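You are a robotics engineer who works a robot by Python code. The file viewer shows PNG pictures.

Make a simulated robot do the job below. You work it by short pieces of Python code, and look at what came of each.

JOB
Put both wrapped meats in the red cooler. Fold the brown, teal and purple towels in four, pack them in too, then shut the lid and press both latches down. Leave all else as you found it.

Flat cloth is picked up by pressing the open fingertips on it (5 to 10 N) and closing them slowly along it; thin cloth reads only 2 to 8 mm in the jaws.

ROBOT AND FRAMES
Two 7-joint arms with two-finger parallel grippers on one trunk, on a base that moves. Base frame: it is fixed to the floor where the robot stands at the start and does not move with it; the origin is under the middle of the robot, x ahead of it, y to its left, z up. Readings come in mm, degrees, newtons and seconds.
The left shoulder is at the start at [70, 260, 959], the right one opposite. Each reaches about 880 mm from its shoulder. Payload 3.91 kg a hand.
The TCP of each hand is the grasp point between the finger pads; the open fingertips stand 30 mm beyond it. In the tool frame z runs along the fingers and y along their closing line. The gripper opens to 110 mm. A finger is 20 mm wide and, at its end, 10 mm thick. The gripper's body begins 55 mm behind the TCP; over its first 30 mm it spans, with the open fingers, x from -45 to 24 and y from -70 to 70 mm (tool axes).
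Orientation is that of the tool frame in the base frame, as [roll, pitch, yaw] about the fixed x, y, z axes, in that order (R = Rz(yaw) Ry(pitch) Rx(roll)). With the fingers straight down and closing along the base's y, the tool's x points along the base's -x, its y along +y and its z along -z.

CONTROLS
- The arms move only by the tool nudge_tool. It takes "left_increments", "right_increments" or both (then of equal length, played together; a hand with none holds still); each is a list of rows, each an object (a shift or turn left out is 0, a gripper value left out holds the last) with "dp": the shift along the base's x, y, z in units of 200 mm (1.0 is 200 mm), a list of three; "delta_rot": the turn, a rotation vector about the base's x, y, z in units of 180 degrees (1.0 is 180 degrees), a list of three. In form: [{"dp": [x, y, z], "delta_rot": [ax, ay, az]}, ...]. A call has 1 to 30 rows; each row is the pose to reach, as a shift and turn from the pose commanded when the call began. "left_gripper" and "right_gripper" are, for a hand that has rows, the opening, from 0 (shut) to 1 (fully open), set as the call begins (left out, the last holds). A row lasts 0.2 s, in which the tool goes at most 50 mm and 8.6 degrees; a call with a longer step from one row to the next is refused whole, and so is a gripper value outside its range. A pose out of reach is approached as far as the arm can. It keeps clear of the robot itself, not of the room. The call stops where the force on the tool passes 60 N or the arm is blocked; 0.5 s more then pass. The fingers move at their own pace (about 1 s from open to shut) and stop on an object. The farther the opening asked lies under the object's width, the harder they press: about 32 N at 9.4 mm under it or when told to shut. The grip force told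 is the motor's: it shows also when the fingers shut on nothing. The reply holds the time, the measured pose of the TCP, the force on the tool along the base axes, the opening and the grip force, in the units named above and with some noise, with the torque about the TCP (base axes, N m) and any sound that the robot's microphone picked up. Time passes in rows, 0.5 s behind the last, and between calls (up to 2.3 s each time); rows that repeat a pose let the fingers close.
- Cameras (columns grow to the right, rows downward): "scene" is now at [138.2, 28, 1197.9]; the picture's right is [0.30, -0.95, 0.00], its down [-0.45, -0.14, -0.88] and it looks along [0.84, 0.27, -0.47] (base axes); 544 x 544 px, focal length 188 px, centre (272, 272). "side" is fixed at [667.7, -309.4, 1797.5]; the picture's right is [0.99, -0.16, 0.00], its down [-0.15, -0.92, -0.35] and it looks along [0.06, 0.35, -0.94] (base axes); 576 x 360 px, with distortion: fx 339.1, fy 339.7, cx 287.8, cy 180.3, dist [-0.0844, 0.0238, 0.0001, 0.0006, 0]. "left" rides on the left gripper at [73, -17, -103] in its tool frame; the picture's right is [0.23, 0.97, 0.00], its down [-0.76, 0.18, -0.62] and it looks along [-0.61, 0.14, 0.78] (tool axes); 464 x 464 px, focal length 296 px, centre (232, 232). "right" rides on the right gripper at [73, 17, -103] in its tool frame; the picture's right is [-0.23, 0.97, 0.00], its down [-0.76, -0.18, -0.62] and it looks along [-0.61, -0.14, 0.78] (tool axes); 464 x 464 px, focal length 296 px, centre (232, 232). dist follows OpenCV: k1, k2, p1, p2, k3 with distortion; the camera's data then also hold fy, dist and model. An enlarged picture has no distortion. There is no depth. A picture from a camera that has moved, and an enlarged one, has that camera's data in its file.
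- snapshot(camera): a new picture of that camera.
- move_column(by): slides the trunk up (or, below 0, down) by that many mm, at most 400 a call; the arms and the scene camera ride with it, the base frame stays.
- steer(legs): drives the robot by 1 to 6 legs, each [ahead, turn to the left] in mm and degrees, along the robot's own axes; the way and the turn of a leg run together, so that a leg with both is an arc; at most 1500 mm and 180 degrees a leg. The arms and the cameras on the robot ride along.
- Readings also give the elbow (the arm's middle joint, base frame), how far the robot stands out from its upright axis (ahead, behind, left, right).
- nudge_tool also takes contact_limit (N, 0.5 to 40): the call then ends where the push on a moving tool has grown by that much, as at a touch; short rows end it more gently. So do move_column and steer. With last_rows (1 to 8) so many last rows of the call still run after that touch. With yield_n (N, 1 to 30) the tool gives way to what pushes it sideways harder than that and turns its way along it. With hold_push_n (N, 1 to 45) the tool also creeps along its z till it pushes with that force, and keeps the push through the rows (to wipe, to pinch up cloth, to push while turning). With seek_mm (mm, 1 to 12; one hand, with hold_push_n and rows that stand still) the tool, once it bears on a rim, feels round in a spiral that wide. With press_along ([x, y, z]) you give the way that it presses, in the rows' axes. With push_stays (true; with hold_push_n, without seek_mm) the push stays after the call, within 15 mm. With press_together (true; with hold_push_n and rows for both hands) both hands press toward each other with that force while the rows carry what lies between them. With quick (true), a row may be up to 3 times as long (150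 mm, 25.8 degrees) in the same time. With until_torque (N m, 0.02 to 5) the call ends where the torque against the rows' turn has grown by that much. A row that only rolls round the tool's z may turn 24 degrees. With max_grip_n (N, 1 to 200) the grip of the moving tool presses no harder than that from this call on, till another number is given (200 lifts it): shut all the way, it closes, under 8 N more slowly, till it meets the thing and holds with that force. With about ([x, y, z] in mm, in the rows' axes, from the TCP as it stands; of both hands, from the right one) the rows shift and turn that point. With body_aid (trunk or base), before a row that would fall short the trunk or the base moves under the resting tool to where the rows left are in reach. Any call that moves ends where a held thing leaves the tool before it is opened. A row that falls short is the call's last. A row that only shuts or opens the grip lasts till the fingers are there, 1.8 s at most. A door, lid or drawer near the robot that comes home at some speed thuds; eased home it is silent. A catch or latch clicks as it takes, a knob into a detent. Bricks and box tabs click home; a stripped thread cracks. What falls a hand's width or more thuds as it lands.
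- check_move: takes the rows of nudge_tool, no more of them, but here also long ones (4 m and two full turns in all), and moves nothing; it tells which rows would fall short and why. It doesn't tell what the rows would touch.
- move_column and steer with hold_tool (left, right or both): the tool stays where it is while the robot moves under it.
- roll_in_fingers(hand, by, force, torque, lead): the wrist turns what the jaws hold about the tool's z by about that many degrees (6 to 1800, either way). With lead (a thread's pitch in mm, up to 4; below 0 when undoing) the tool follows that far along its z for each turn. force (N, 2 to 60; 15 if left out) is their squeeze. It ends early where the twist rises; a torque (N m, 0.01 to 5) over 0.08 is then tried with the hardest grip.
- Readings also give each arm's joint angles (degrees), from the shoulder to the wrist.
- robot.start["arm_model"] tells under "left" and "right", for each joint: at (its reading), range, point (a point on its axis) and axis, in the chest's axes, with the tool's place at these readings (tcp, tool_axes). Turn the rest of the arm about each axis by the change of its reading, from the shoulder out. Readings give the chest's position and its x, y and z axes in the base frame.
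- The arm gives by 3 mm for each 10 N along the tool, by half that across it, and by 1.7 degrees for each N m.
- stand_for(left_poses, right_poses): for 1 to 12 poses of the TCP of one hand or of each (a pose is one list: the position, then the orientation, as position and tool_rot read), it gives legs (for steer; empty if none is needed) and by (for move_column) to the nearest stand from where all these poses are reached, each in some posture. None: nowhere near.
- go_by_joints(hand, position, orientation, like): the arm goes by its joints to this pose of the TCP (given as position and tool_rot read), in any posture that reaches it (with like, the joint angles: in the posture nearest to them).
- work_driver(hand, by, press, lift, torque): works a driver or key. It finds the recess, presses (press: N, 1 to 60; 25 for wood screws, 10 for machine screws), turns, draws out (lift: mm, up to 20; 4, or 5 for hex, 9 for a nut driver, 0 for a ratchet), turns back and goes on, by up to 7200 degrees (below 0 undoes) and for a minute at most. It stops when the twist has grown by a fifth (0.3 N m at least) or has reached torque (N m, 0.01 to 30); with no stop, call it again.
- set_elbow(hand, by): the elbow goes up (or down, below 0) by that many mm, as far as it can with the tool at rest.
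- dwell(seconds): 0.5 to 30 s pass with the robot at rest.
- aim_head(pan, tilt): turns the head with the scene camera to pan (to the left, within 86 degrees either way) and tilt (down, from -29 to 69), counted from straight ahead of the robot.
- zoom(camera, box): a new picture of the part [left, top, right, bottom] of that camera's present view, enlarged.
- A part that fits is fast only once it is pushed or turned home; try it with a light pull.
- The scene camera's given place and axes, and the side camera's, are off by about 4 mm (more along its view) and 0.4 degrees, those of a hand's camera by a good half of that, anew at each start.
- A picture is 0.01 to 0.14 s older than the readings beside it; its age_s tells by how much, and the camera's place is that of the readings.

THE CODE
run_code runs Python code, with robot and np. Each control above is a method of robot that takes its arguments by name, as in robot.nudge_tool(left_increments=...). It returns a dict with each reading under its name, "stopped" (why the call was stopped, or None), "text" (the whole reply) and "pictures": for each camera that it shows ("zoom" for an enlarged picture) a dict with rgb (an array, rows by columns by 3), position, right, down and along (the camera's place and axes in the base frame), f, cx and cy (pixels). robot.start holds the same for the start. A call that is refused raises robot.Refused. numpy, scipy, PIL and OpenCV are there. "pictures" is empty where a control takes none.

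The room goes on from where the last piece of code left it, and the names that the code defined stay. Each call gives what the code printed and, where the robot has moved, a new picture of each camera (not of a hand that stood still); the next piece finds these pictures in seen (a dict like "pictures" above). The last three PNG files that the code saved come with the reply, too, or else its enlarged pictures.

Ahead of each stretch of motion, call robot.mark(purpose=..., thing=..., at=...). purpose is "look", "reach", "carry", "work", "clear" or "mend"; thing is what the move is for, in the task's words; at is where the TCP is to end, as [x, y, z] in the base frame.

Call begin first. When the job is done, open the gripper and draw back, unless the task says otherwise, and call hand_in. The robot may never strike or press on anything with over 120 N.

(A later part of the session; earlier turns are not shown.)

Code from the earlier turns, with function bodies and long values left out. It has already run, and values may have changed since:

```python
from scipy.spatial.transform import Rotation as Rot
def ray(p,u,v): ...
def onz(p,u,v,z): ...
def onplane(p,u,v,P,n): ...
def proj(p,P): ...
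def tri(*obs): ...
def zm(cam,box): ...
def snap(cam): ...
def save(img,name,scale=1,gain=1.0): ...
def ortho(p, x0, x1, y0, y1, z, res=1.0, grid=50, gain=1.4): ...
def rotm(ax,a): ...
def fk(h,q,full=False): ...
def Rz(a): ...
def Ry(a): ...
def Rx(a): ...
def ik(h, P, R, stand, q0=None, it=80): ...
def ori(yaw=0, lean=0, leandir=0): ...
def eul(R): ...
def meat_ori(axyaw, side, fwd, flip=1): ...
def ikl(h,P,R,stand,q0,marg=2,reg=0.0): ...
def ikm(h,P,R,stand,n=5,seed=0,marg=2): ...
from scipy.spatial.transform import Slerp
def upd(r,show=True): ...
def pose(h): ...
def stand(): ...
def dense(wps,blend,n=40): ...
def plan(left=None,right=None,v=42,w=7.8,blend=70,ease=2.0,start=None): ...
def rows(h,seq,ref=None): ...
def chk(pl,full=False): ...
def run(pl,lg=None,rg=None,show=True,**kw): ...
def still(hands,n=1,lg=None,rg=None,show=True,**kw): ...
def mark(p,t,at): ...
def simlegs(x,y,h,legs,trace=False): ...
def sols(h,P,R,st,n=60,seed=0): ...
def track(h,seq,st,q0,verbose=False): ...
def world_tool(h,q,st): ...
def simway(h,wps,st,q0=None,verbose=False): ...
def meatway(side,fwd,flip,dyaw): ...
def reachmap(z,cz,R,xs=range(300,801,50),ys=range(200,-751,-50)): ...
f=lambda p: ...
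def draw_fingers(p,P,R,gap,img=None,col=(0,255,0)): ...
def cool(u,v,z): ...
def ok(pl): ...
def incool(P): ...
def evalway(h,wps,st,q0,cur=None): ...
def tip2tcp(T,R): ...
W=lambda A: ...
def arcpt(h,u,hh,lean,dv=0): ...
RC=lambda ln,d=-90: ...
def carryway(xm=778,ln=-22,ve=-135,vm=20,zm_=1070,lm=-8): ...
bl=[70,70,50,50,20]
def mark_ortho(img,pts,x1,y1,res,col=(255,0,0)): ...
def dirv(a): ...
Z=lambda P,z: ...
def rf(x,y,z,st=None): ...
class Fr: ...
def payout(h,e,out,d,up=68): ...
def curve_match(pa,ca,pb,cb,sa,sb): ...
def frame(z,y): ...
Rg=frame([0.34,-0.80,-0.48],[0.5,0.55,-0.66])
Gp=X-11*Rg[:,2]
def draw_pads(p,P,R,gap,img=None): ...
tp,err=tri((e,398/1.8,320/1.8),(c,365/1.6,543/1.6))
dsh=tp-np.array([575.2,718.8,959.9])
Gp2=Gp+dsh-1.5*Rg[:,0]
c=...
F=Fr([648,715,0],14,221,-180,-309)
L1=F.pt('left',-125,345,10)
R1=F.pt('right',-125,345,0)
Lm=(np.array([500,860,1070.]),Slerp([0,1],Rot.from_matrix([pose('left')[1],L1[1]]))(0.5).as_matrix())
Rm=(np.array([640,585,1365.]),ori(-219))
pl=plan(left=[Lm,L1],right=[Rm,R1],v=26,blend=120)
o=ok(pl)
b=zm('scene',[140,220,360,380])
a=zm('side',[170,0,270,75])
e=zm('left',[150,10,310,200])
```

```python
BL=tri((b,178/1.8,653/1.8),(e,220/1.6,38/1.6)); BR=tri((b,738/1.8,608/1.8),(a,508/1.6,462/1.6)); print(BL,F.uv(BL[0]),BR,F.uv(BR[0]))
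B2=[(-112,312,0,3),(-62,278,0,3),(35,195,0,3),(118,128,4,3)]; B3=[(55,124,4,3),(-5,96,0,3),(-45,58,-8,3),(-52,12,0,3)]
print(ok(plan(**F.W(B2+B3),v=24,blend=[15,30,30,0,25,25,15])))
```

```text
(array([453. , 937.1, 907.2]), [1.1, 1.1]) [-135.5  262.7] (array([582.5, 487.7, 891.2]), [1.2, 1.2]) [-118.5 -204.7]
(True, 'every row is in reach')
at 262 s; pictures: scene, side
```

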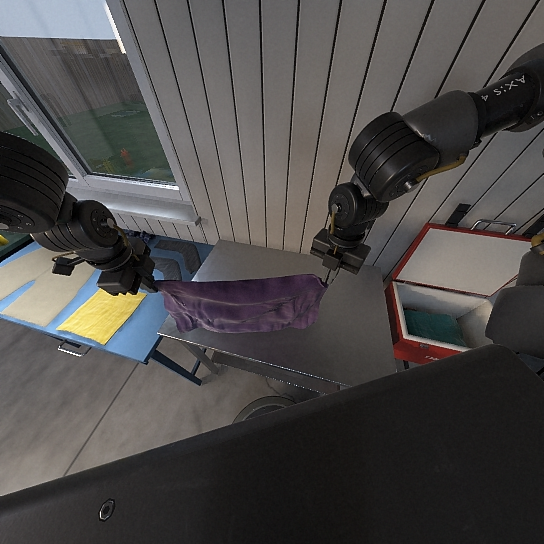

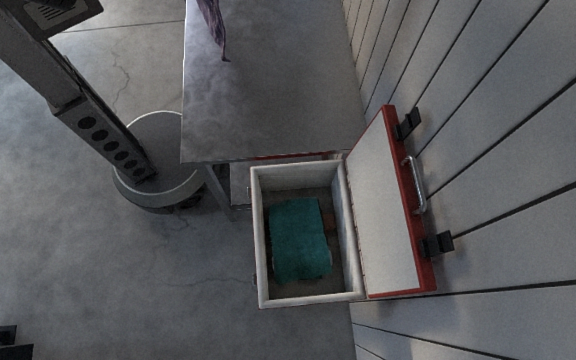

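```python
B2=[(-112,312,2,3),(-62,275,2,3),(35,192,3,3),(118,126,5,3)]
mark('work','purple towel',F.pt('right',*B2[-1])[0]); r=run(plan(**F.W(B2),v=[18,22,24,24],blend=[15,30,30]))
a=zm('side',[170,0,330,100]); save(a,'o1.png',1.7,1.5); b=zm('scene',[160,220,360,380]); save(b,'o2.png',1.6,1.5); save(F.view(b),'o3.png')
```

```text
t 266.6 stopped: None
   left [705.8, 961.2, 1001.0] [175.0, -0.2, 104.1] F [-0.1, -0.7, -0.1] gap 4.4 gf 31.9 q [  88.   -2. -133.   35.  -55.   29.   39.]
   right [814.4, 525.6, 1000.6] [-177.0, -4.1, -25.0] F [-0.6, 0.8, 0.2] gap 3.6 gf 6.3 q [  94.   25. -124.   76.  -57.    6.   13.]
   * left joints allow a turn about the tool's z of : [220.0, -150.0]
   * right joints allow a turn about the tool's z of : [170.0, -190.0]
at 267 s; pictures: scene, right, left, side, o1.png, o2.png, o3.png
```

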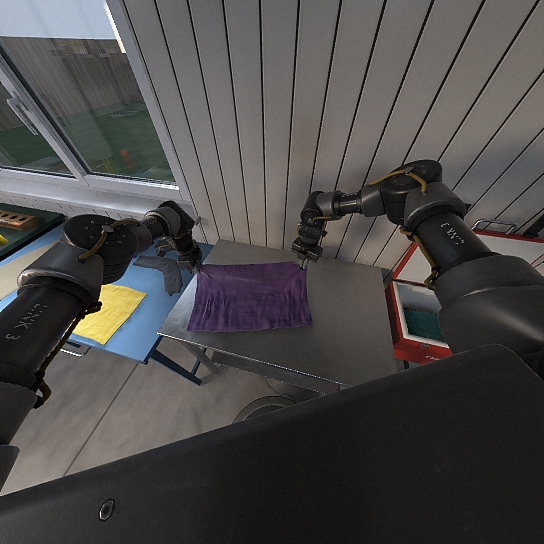

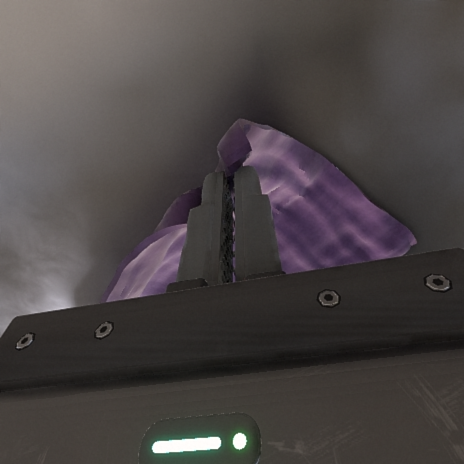

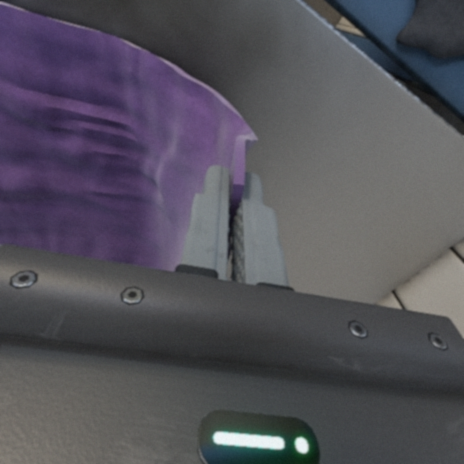

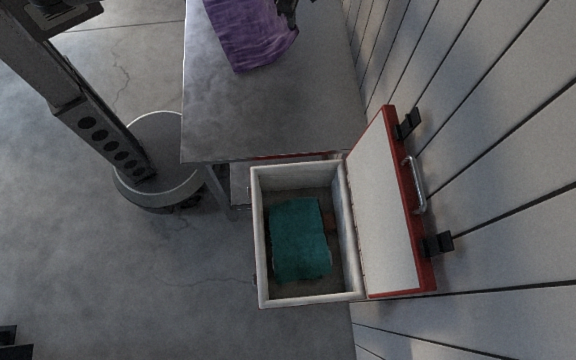

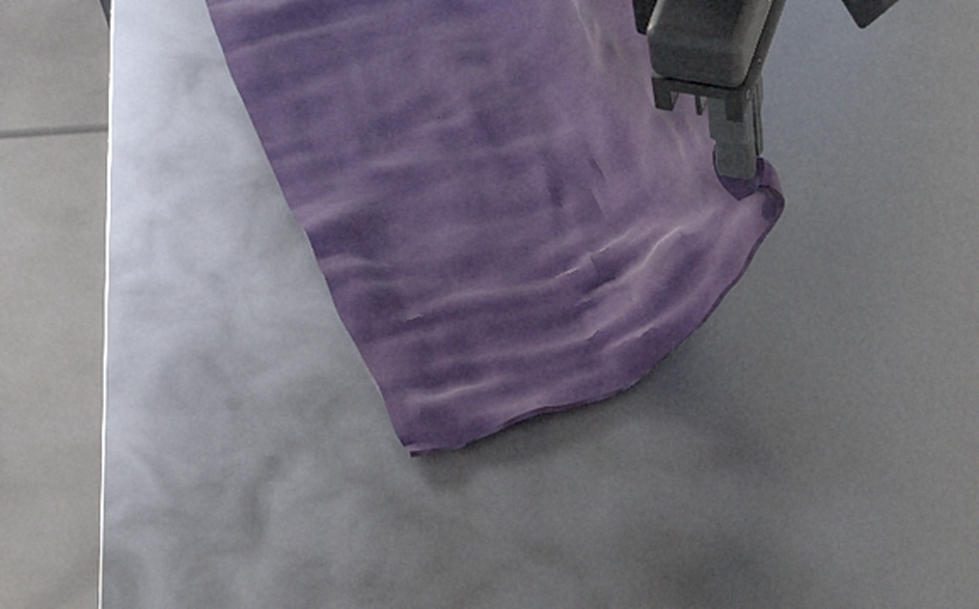

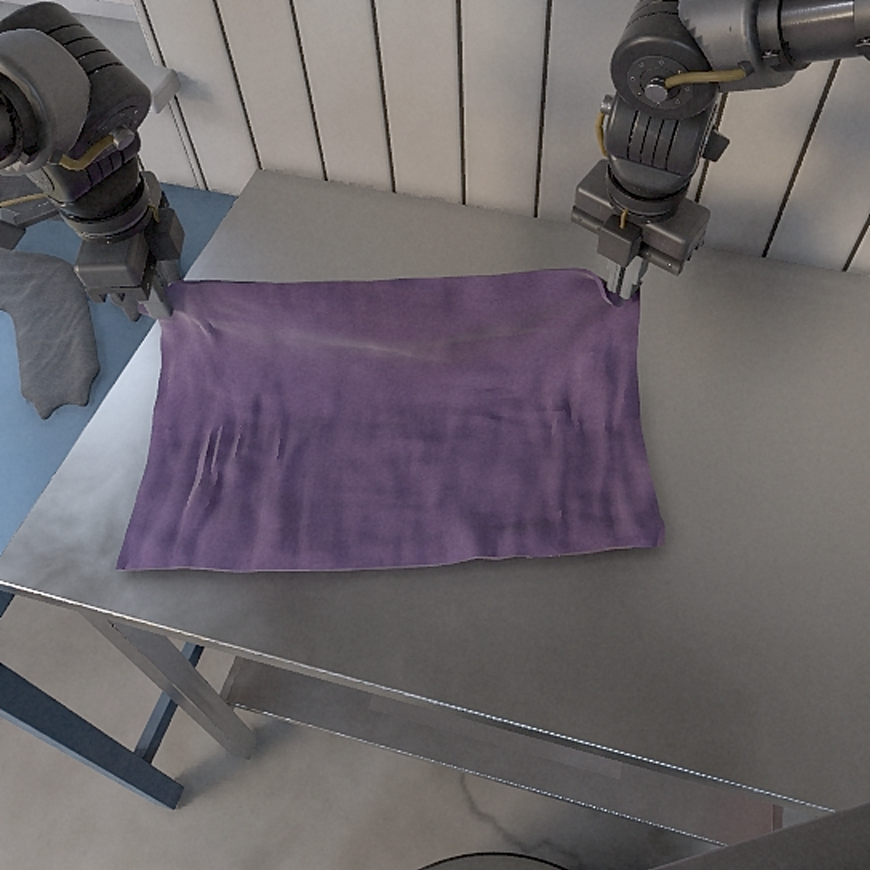

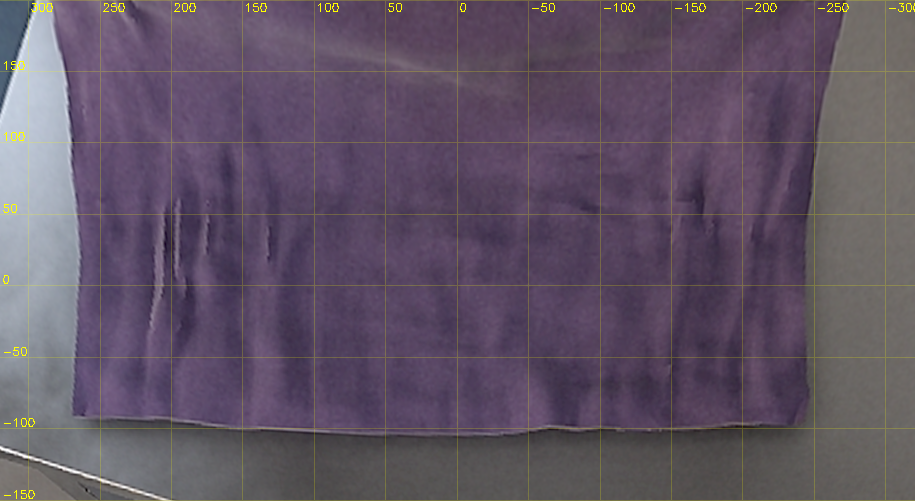

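```python
print(F.uv(onz(a,412/1.7,455/1.7,849)),F.uv(onz(a,210/1.7,0,849)),F.uv(onz(seen['left'],2,3,849)))
wl=[F.pt('left',60,126,14,8),F.pt('left',0,110,26,14),F.pt('left',-48,68,38,19)]
wr=[F.pt('right',60,126,3,-2),F.pt('right',0,110,-3,-7),F.pt('right',-52,66,-10,-10)]
eL=F.pt('left',-68,20,42,19); eR=F.pt('right',-72,10,-4,-10)
o=ok(plan(left=wl+[eL],right=wr+[eR],v=22,blend=25)); print(o)
if o[0]:
    mark('work','purple towel',eR[0]); r=run(plan(left=wl,right=wr,v=22,blend=25))
    a=zm('side',[170,0,330,100]); save(a,'o1.png',1.7,1.5); b=zm('scene',[160,240,360,380]); save(b,'o2.png',1.6,1.5); save(F.view(b),'o3.png')
```

```text
[-101.3 -239.3] [-100.2  152.4] [-32.3 261.4]
(True, 'every row is in reach')
t 269.7 stopped: None
   left [525.1, 932.2, 936.3] [142.2, 0.0, 103.9] F [0.1, -0.6, 0.1] gap 4.4 gf 32.5 q [  76.   37. -122.  110.  -22.  -53.   38.]
   right [653.3, 498.7, 940.3] [173.9, 8.0, -25.6] F [-0.2, 0.6, 0.3] gap 3.8 gf 6.7 q [  86.   29. -122.   98.  -58.    2.   27.]
   * left joints allow a turn about the tool's z of : [220.0, -270.0]
   * right joints allow a turn about the tool's z of : [150.0, -200.0]
at 270 s; pictures: scene, right, left, side, o1.png, o2.png, o3.png
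```

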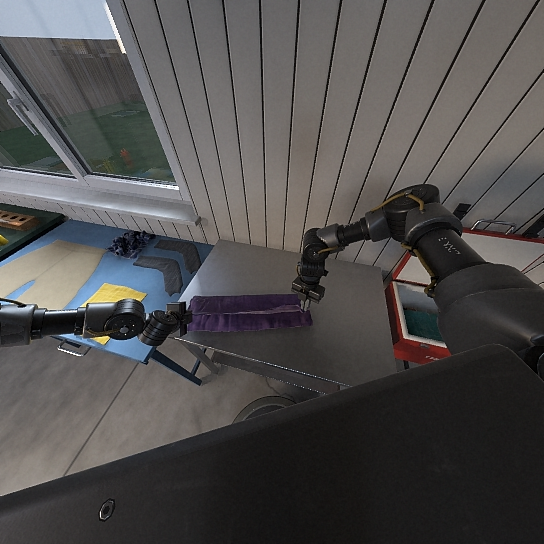

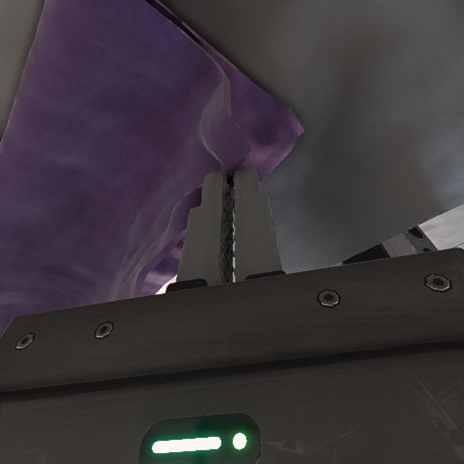

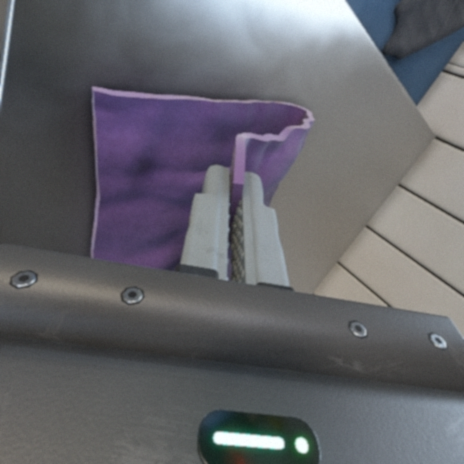

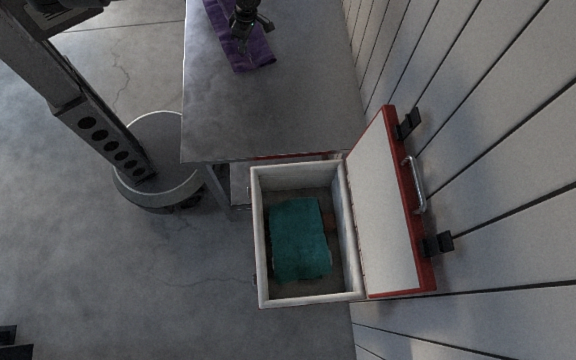

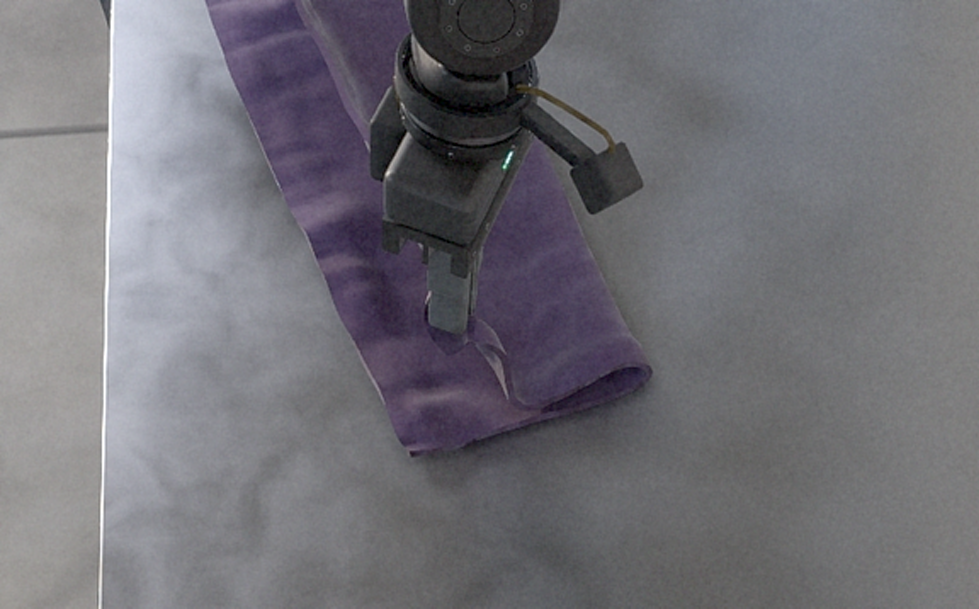

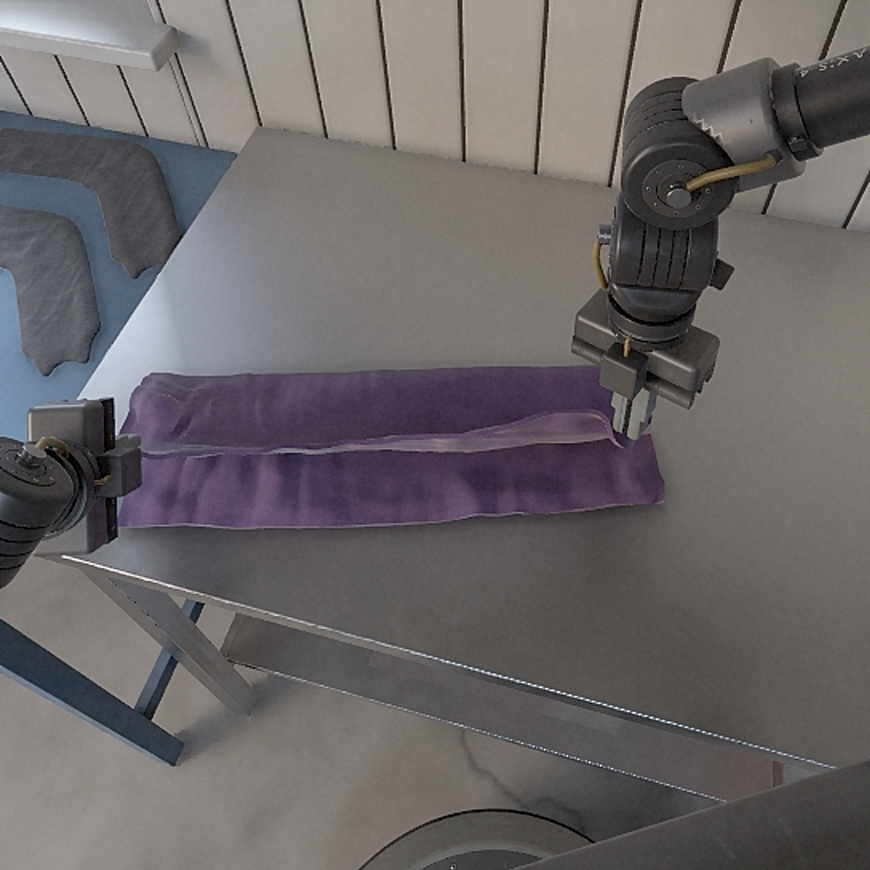

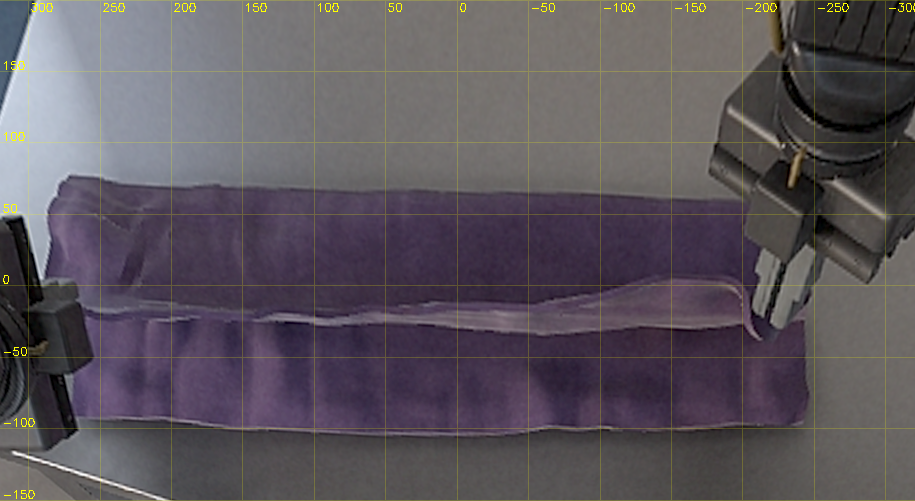

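```python
eL=F.pt('left',-70,19,44,19); eR=F.pt('right',-76,13,28,-10)
pl=plan(left=[F.pt('left',-64,42,42,19),eL],right=[F.pt('right',-68,40,12,-10),eR],v=14,blend=15); o=ok(pl); print(o)
if o[0]:
    r=run(pl)
    mark('clear','purple towel',eR[0]+[-25,0,65])
    def back(e,out):
        P,R=e; return [(P-R[:,2]*d+[0,0,z]+out*k,R) for d,z,k in [(0,2,0),(0,4,0.3),(8,6,0.7),(22,8,1),(40,14,1),(55,28,1),(62,38,1)]]
    r=run(dict(left=back(eL,0*F.V),right=back(eR,-8*F.V)),lg=26,rg=34)
    a=zm('side',[170,0,330,100]); save(a,'o1.png',1.7,1.5); b=zm('scene',[160,240,360,380]); save(b,'o2.png',1.6,1.5); save(F.view(b),'o3.png')
```

```text
(True, 'every row is in reach')
t 272.1 stopped: None
   left [501.7, 925.7, 885.3] [135.8, 0.2, 104.1] F [-0.2, -0.7, 0.0] gap 4.4 gf 32.0 q [  61.   40. -122.  107.   14.  -57.    4.]
   right [611.5, 488.8, 884.7] [-161.8, -21.6, -28.5] F [-0.8, 0.5, 1.1] gap 3.6 gf 6.5 q [  70.   27. -124.  115.  -62.  -61.   47.]
   * left joints allow a turn about the tool's z of : [190.0, -270.0]
   * right joints allow a turn about the tool's z of : [330.0, -230.0]
t 274.6 stopped: None
   left [460.0, 915.6, 968.4] [135.8, -0.3, 104.1] F [-0.1, 0.0, 0.0] gap 26.4 gf 0.1 q [  66.   47. -122.  126.   12.  -68.    2.]
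   right [584.9, 474.5, 977.0] [-161.4, -21.3, -28.7] F [-0.8, 0.6, 0.4] gap 33.6 gf 0.0 q [  88.   10. -140.  136.  -79.  -56.   94.]
   * left joints allow a turn about the tool's z of : [190.0, -180.0]
   * right joints allow a turn about the tool's z of : [80.0, -260.0]
at 275 s; pictures: scene, right, left, side, o1.png, o2.png, o3.png
```

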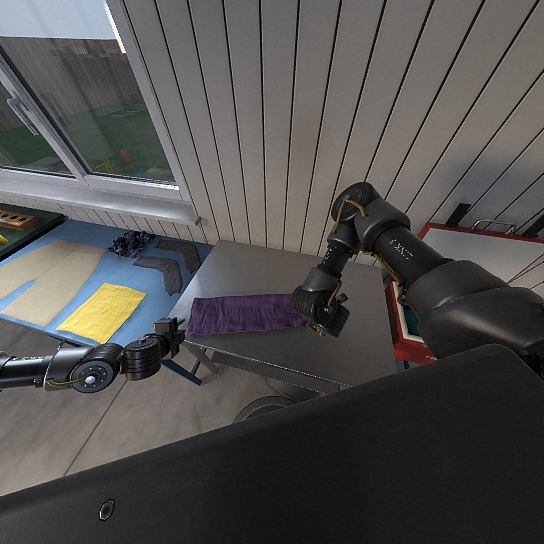

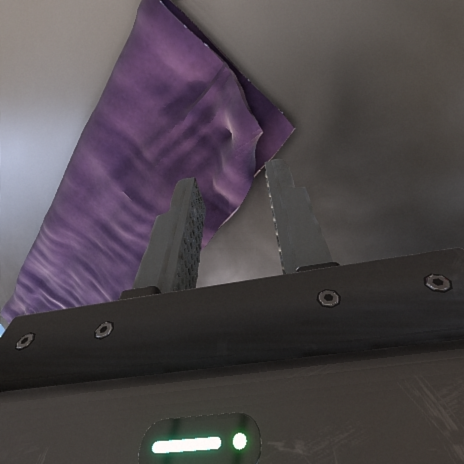

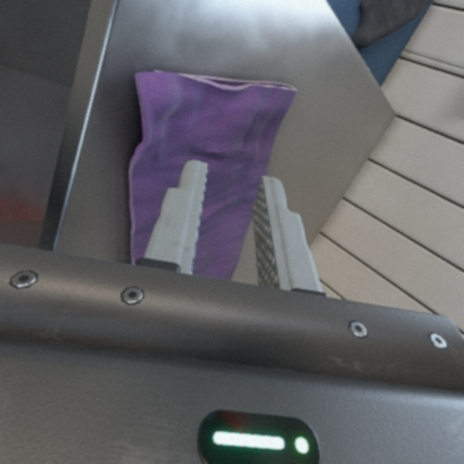

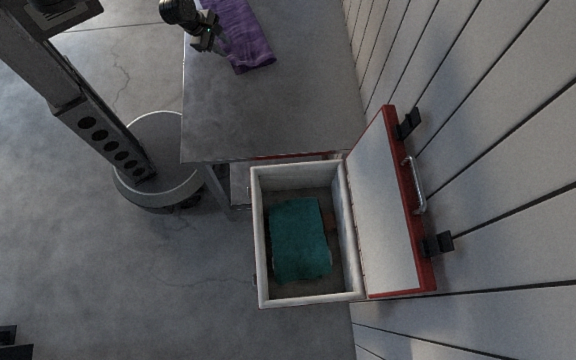

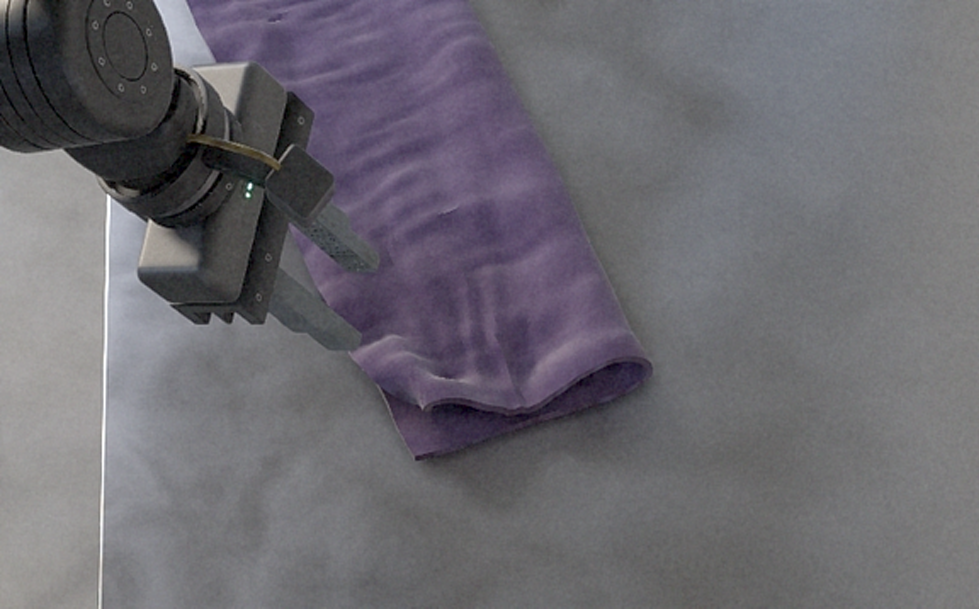

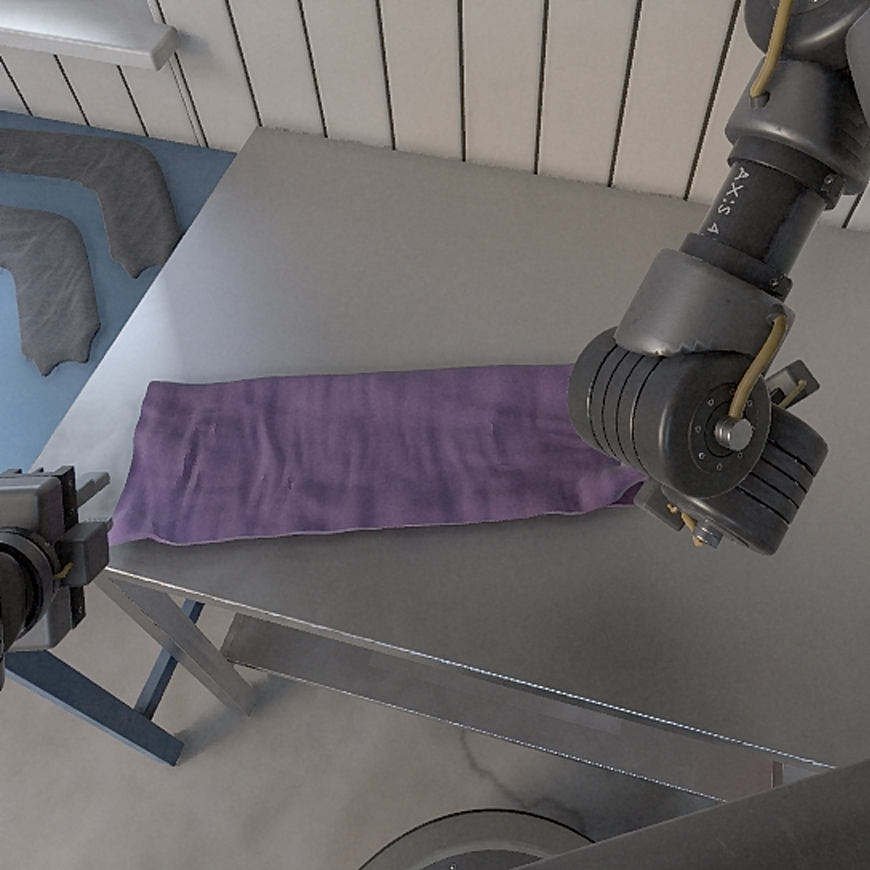

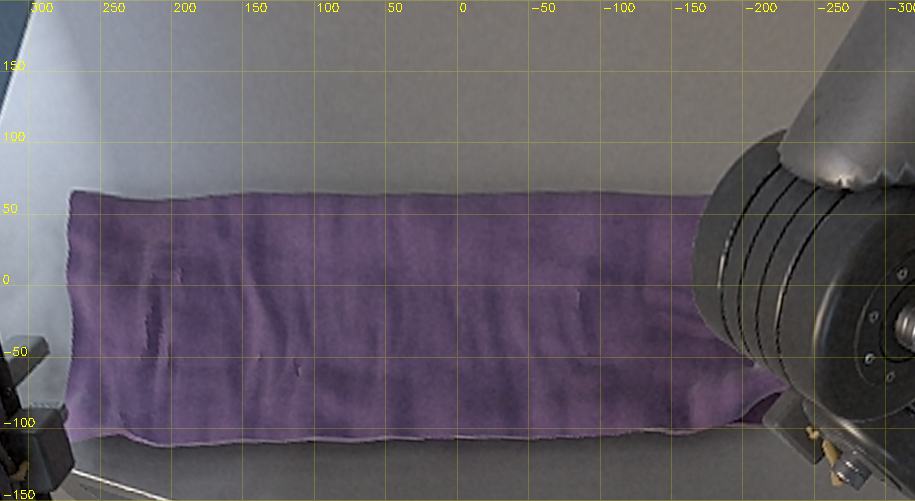

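```python
print(F.uv(onz(seen['right'],297,128,848)),F.uv(onz(seen['left'],134,74,852)),F.uv(onz(seen['left'],296,90,855)))
M=F.C-28*F.U+8*F.V; RM=ori(14-180); print(M)
pl=plan(right=[(M+[20,-100,968],ori(-178,6,14)),(M+[0,0,935],RM),(M+[0,0,882],RM)],left=[(pose('left')[0]+[-8,12,25],ori(-72,38,14)),(pose('left')[0]+[-18,28,60],ori(-68,30,14)),(pose('left')[0]+[-20,32,68],ori(-68,30,14))],v=[42,42,22],blend=[60,25]); o=ok(pl); print(o)
if o[0]:
    mark('reach','purple towel',Z(M,878)); r=run(pl,rg=80); p=snap('right')
    b=zm('scene',[160,240,350,380]); save(F.view(b),'o3.png')
```

```text
[ -98.7 -244.4] [-113.8  264.7] [ 62.3 257.2]
[618.9 716.    0. ]
(True, 'every row is in reach')
t 278.2 stopped: None
   left [440.3, 947.5, 1036.7] [150.5, 4.1, 110.6] F [-0.2, -0.2, 0.0] gap 26.4 gf 0.1 q [  94.   44. -122.  133.  -54.  -46.   75.]
   right [620.3, 715.4, 882.1] [-179.8, 0.0, 13.9] F [-0.3, 0.3, 0.6] gap 80.0 gf 0.1 q [  79.   -5. -125.   67.  -54.    2.   -3.]
   * left joints allow a turn about the tool's z of : [240.0, -90.0]
   * right joints allow a turn about the tool's z of : [200.0, -180.0]
at 278 s; pictures: scene, right, left, side, o3.png
```

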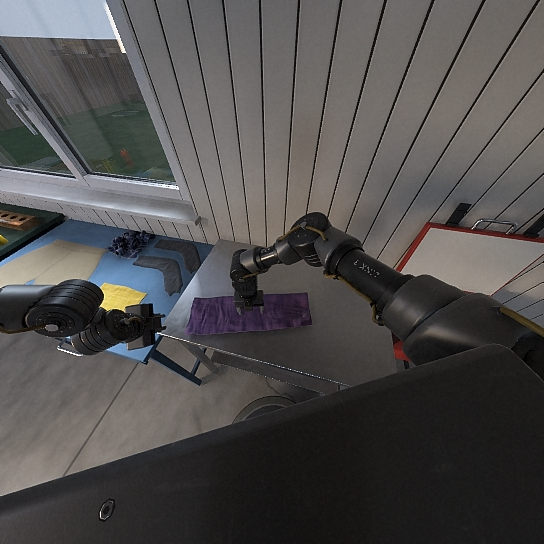

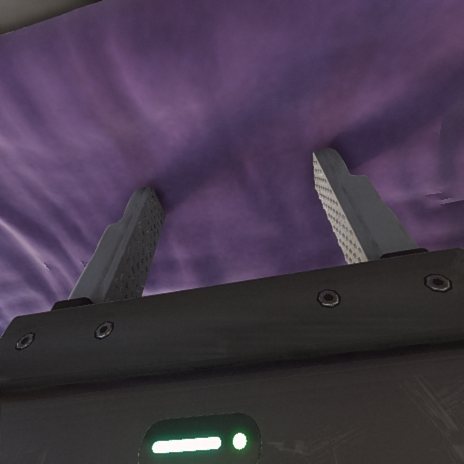

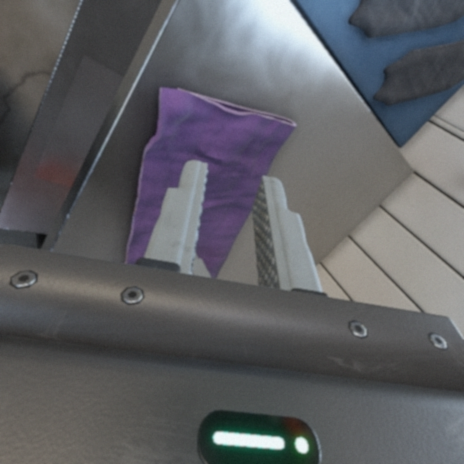

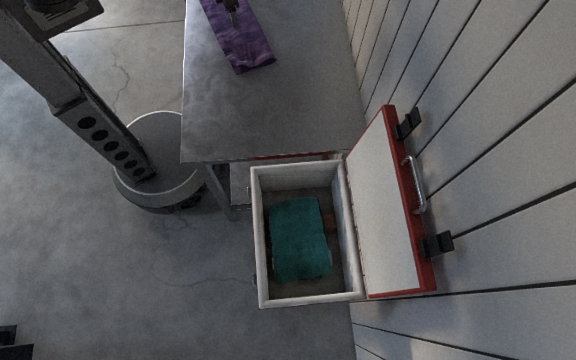

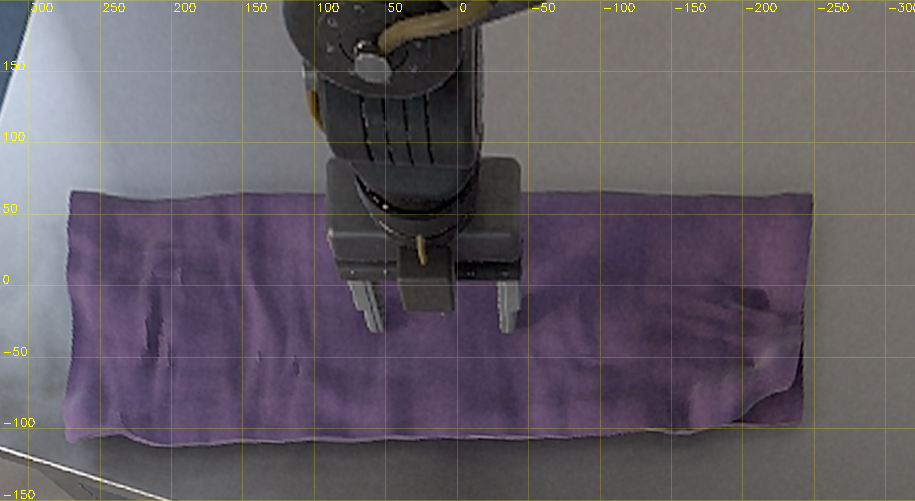

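```python
mark('work','purple towel',M+[0,0,877])
r=still(['right'],6,hold_push_n=9)
if r['right_wrist_force'][2]<6.5: r=still(['right'],3,hold_push_n=9)
r=still(['right'],5,rg=0,hold_push_n=9,max_grip_n=30)
if r['right_finger_gap']>7.5:
    mark('work','purple towel',M+[0,0,1150])
    pl=plan(right=[(M+[0,0,1150],RM)],v=28); o=ok(pl); print(o)
    if o[0]: r=run(pl)
a=zm('side',[170,0,330,100]); save(a,'o1.png',1.6,1.5); b=zm('scene',[170,200,340,370]); save(b,'o2.png',1.6,1.5)
```

```text
t 279.6 stopped: None
   left [439.6, 947.2, 1036.9] [150.4, 4.1, 110.6] F [-0.2, -0.2, 0.2] gap 26.4 gf 0.1 q [  94.   44. -122.  133.  -53.  -46.   75.]
   right [619.8, 715.6, 877.2] [-179.9, -0.1, 13.9] F [-0.8, -0.5, 8.2] gap 79.8 gf 0.1 q [  78.   -5. -125.   66.  -54.    2.   -4.]
   * left_mean force : [-0.12, -0.2, -0.02]
   * right_mean force : [-0.42, -0.01, 4.94]
   * right joints allow a turn about the tool's z of : [210.0, -180.0]
t 282.8 stopped: None
   left [439.7, 947.3, 1037.0] [150.4, 4.1, 110.6] F [-0.2, -0.3, 0.0] gap 26.4 gf 0.1 q [  94.   44. -122.  133.  -54.  -46.   75.]
   right [620.1, 715.8, 877.5] [-179.9, -0.1, 14.4] F [-0.9, -0.8, 8.5] gap 12.0 gf 29.4 q [  78.   -5. -125.   66.  -54.    2.   -4.]
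   * left_mean force : [-0.09, -0.19, 0.04]
   * right_mean force : [0.02, -0.54, 9.2]
   * right joints allow a turn about the tool's z of : [210.0, -180.0]
(True, 'every row is in reach')
t 285.7 stopped: None
   left [440.3, 947.6, 1036.7] [150.5, 4.1, 110.6] F [0.0, 0.1, 0.1] gap 26.4 gf 0.1 q [  93.   44. -122.  133.  -53.  -46.   74.]
   right [618.2, 715.5, 1146.5] [-179.7, -0.1, 13.9] F [-0.5, 0.3, -0.4] gap 11.0 gf 26.3 q [ 108.    2. -112.   92.  -68.   17.   10.]
   * right joints allow a turn about the tool's z of : [160.0, -200.0]
at 286 s; pictures: scene, right, side, o1.png, o2.png
```

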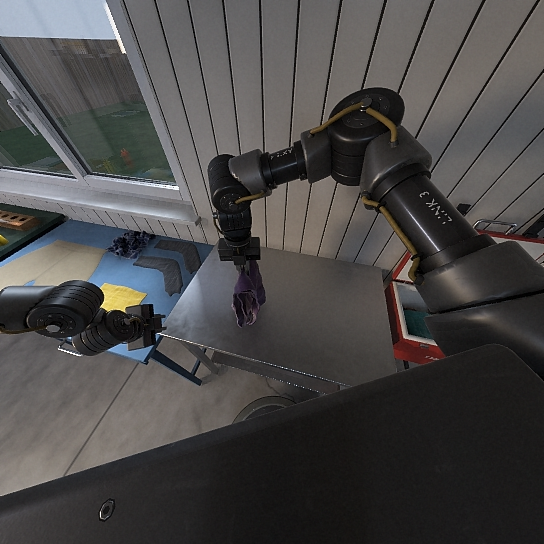

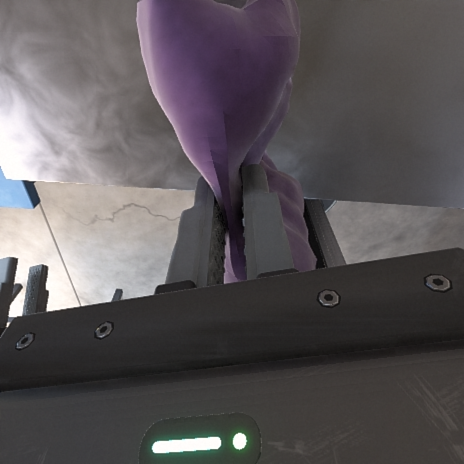

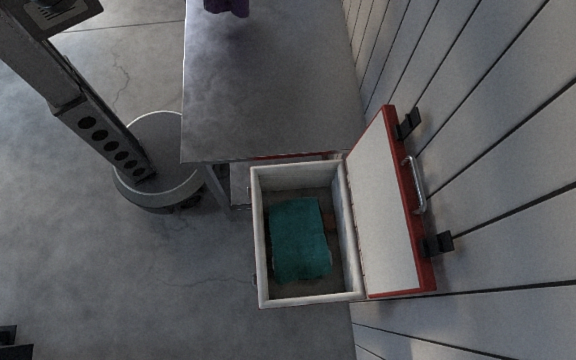

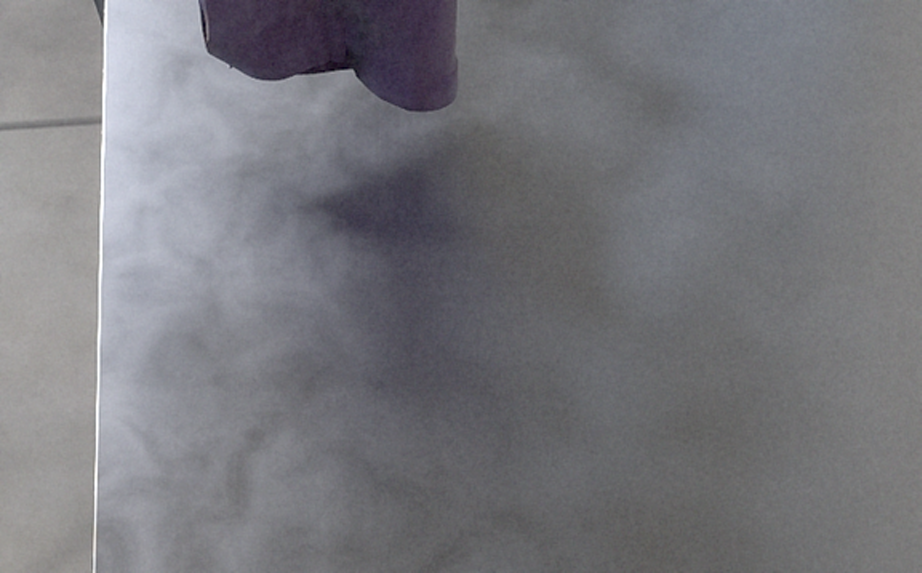

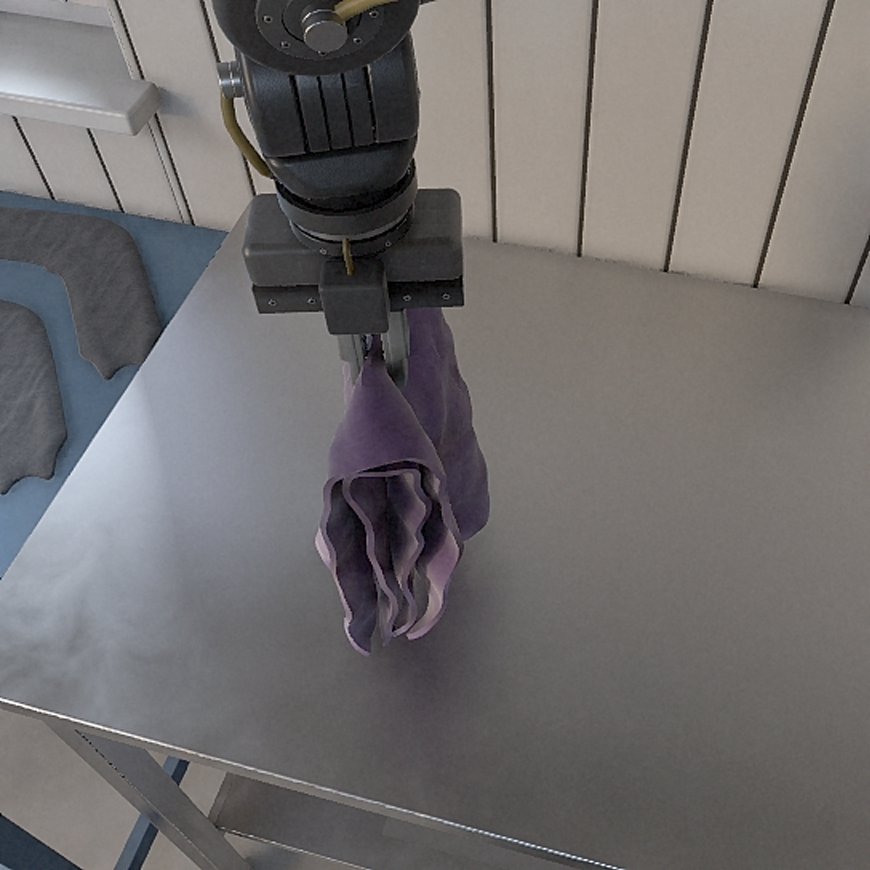

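```python
way=[([720,470,1180],RC(-11)),([755,230,1178],RC(-22)),([780,20,1140],RC(-22)),(cool(6,0,1072),RC(0)),(cool(-8,-134,1052),RC(26,-65)),(cool(-8,-138,1014),RC(26,-65))]
LAY=[(cool(-10,-85,1003),RC(18,-70)),(cool(-10,-38,978),RC(14,-80)),(cool(-10,20,928),RC(8)),(cool(-10,60,878),RC(5)),(cool(-10,78,844),RC(4))]
o=ok(plan(right=way+LAY,blend=bl+[0,30,30,20,15])); print(o)
if o[0]:
    mark('carry','purple towel',LAY[-1][0]); r=run(plan(right=way,v=[46,46,44,36,32,22],blend=bl))
    sd=zm('side',[235,150,380,320]); save(sd,'o1.png',1.7,1.5); b=zm('scene',[380,240,544,380]); save(b,'o2.png',1.4,1.5)
```

```text
(True, 'every row is in reach')
t 294.1 stopped: None
   left [440.2, 946.9, 1036.9] [150.5, 4.1, 110.6] F [-0.2, 0.0, 0.1] gap 26.4 gf 0.0 q [  93.   44. -122.  133.  -53.  -46.   74.]
   right [730.5, -247.3, 1013.5] [156.9, -11.9, -1.2] F [-0.5, 1.1, -0.7] gap 8.6 gf 31.4 q [  77.   86. -123.   42.  -40.   10.  -90.]
   * right joints allow a turn about the tool's z of : [270.0, -80.0]
at 295 s; pictures: scene, right, side, o1.png, o2.png
```

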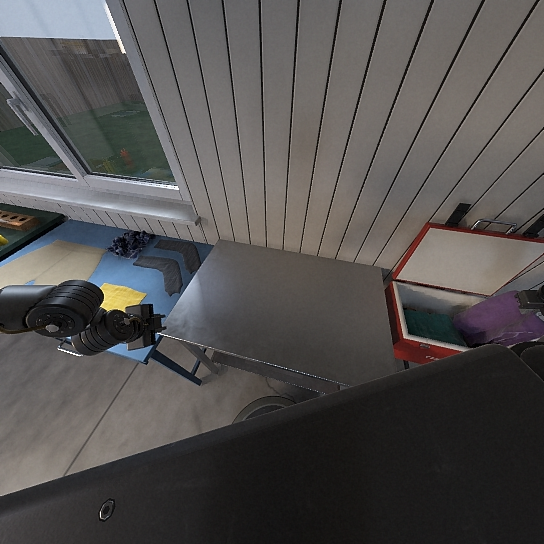

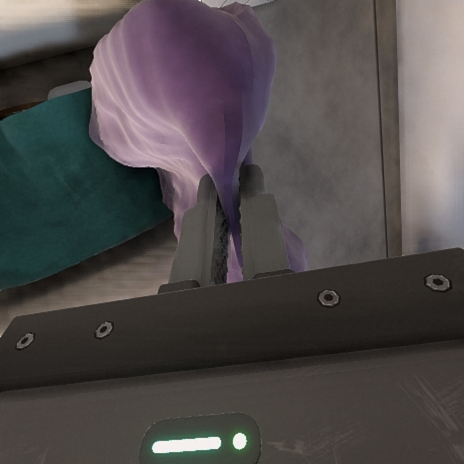

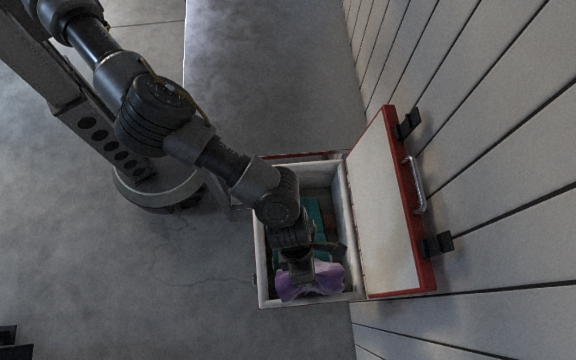

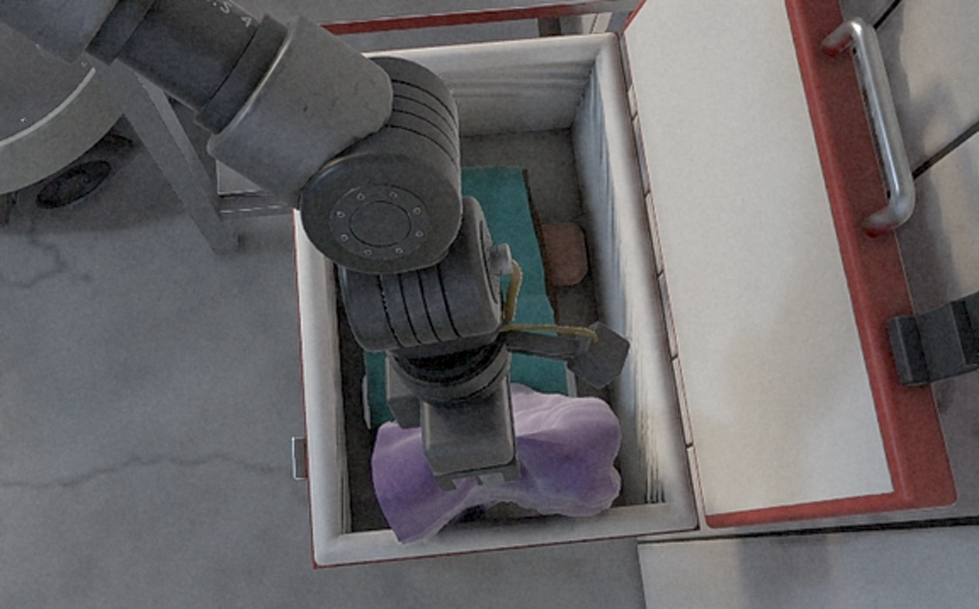

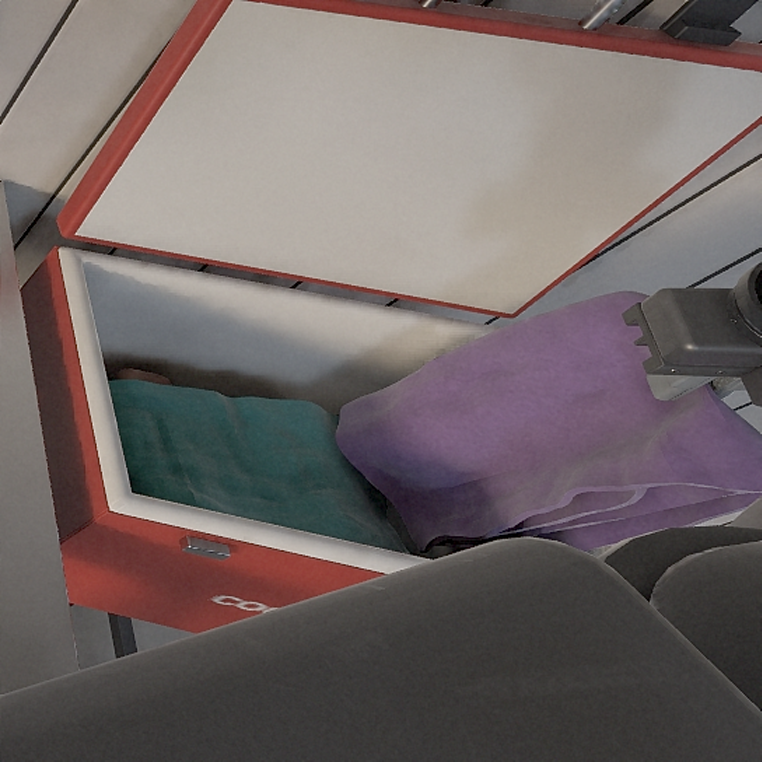

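```python
LAY=[(cool(-10,-70,1008),RC(18,-70)),(cool(-10,-22,980),RC(14,-80)),(cool(-10,30,928),RC(8)),(cool(-10,64,880),RC(5)),(cool(-10,80,848),RC(4))]
r=run(plan(right=LAY,v=22,blend=30))
sd=zm('side',[235,150,380,320]); save(sd,'o1.png',1.7,1.6); b=zm('scene',[380,250,510,380]); save(b,'o2.png',1.4,1.6)
```

```text
t 299.1 stopped: None
   left [440.2, 947.5, 1036.8] [150.5, 4.1, 110.6] F [-0.2, 0.0, 0.2] gap 26.4 gf 0.0 q [  93.   44. -122.  133.  -53.  -46.   74.]
   right [742.3, -29.7, 848.2] [175.6, -0.4, -3.7] F [-0.7, 0.0, 0.3] gap 8.4 gf 31.3 q [  56.   68. -115.   49.  -37.   18.  -67.]
   * right joints allow a turn about the tool's z of : [360.0, -120.0]
at 300 s; pictures: scene, right, side, o1.png, o2.png
```

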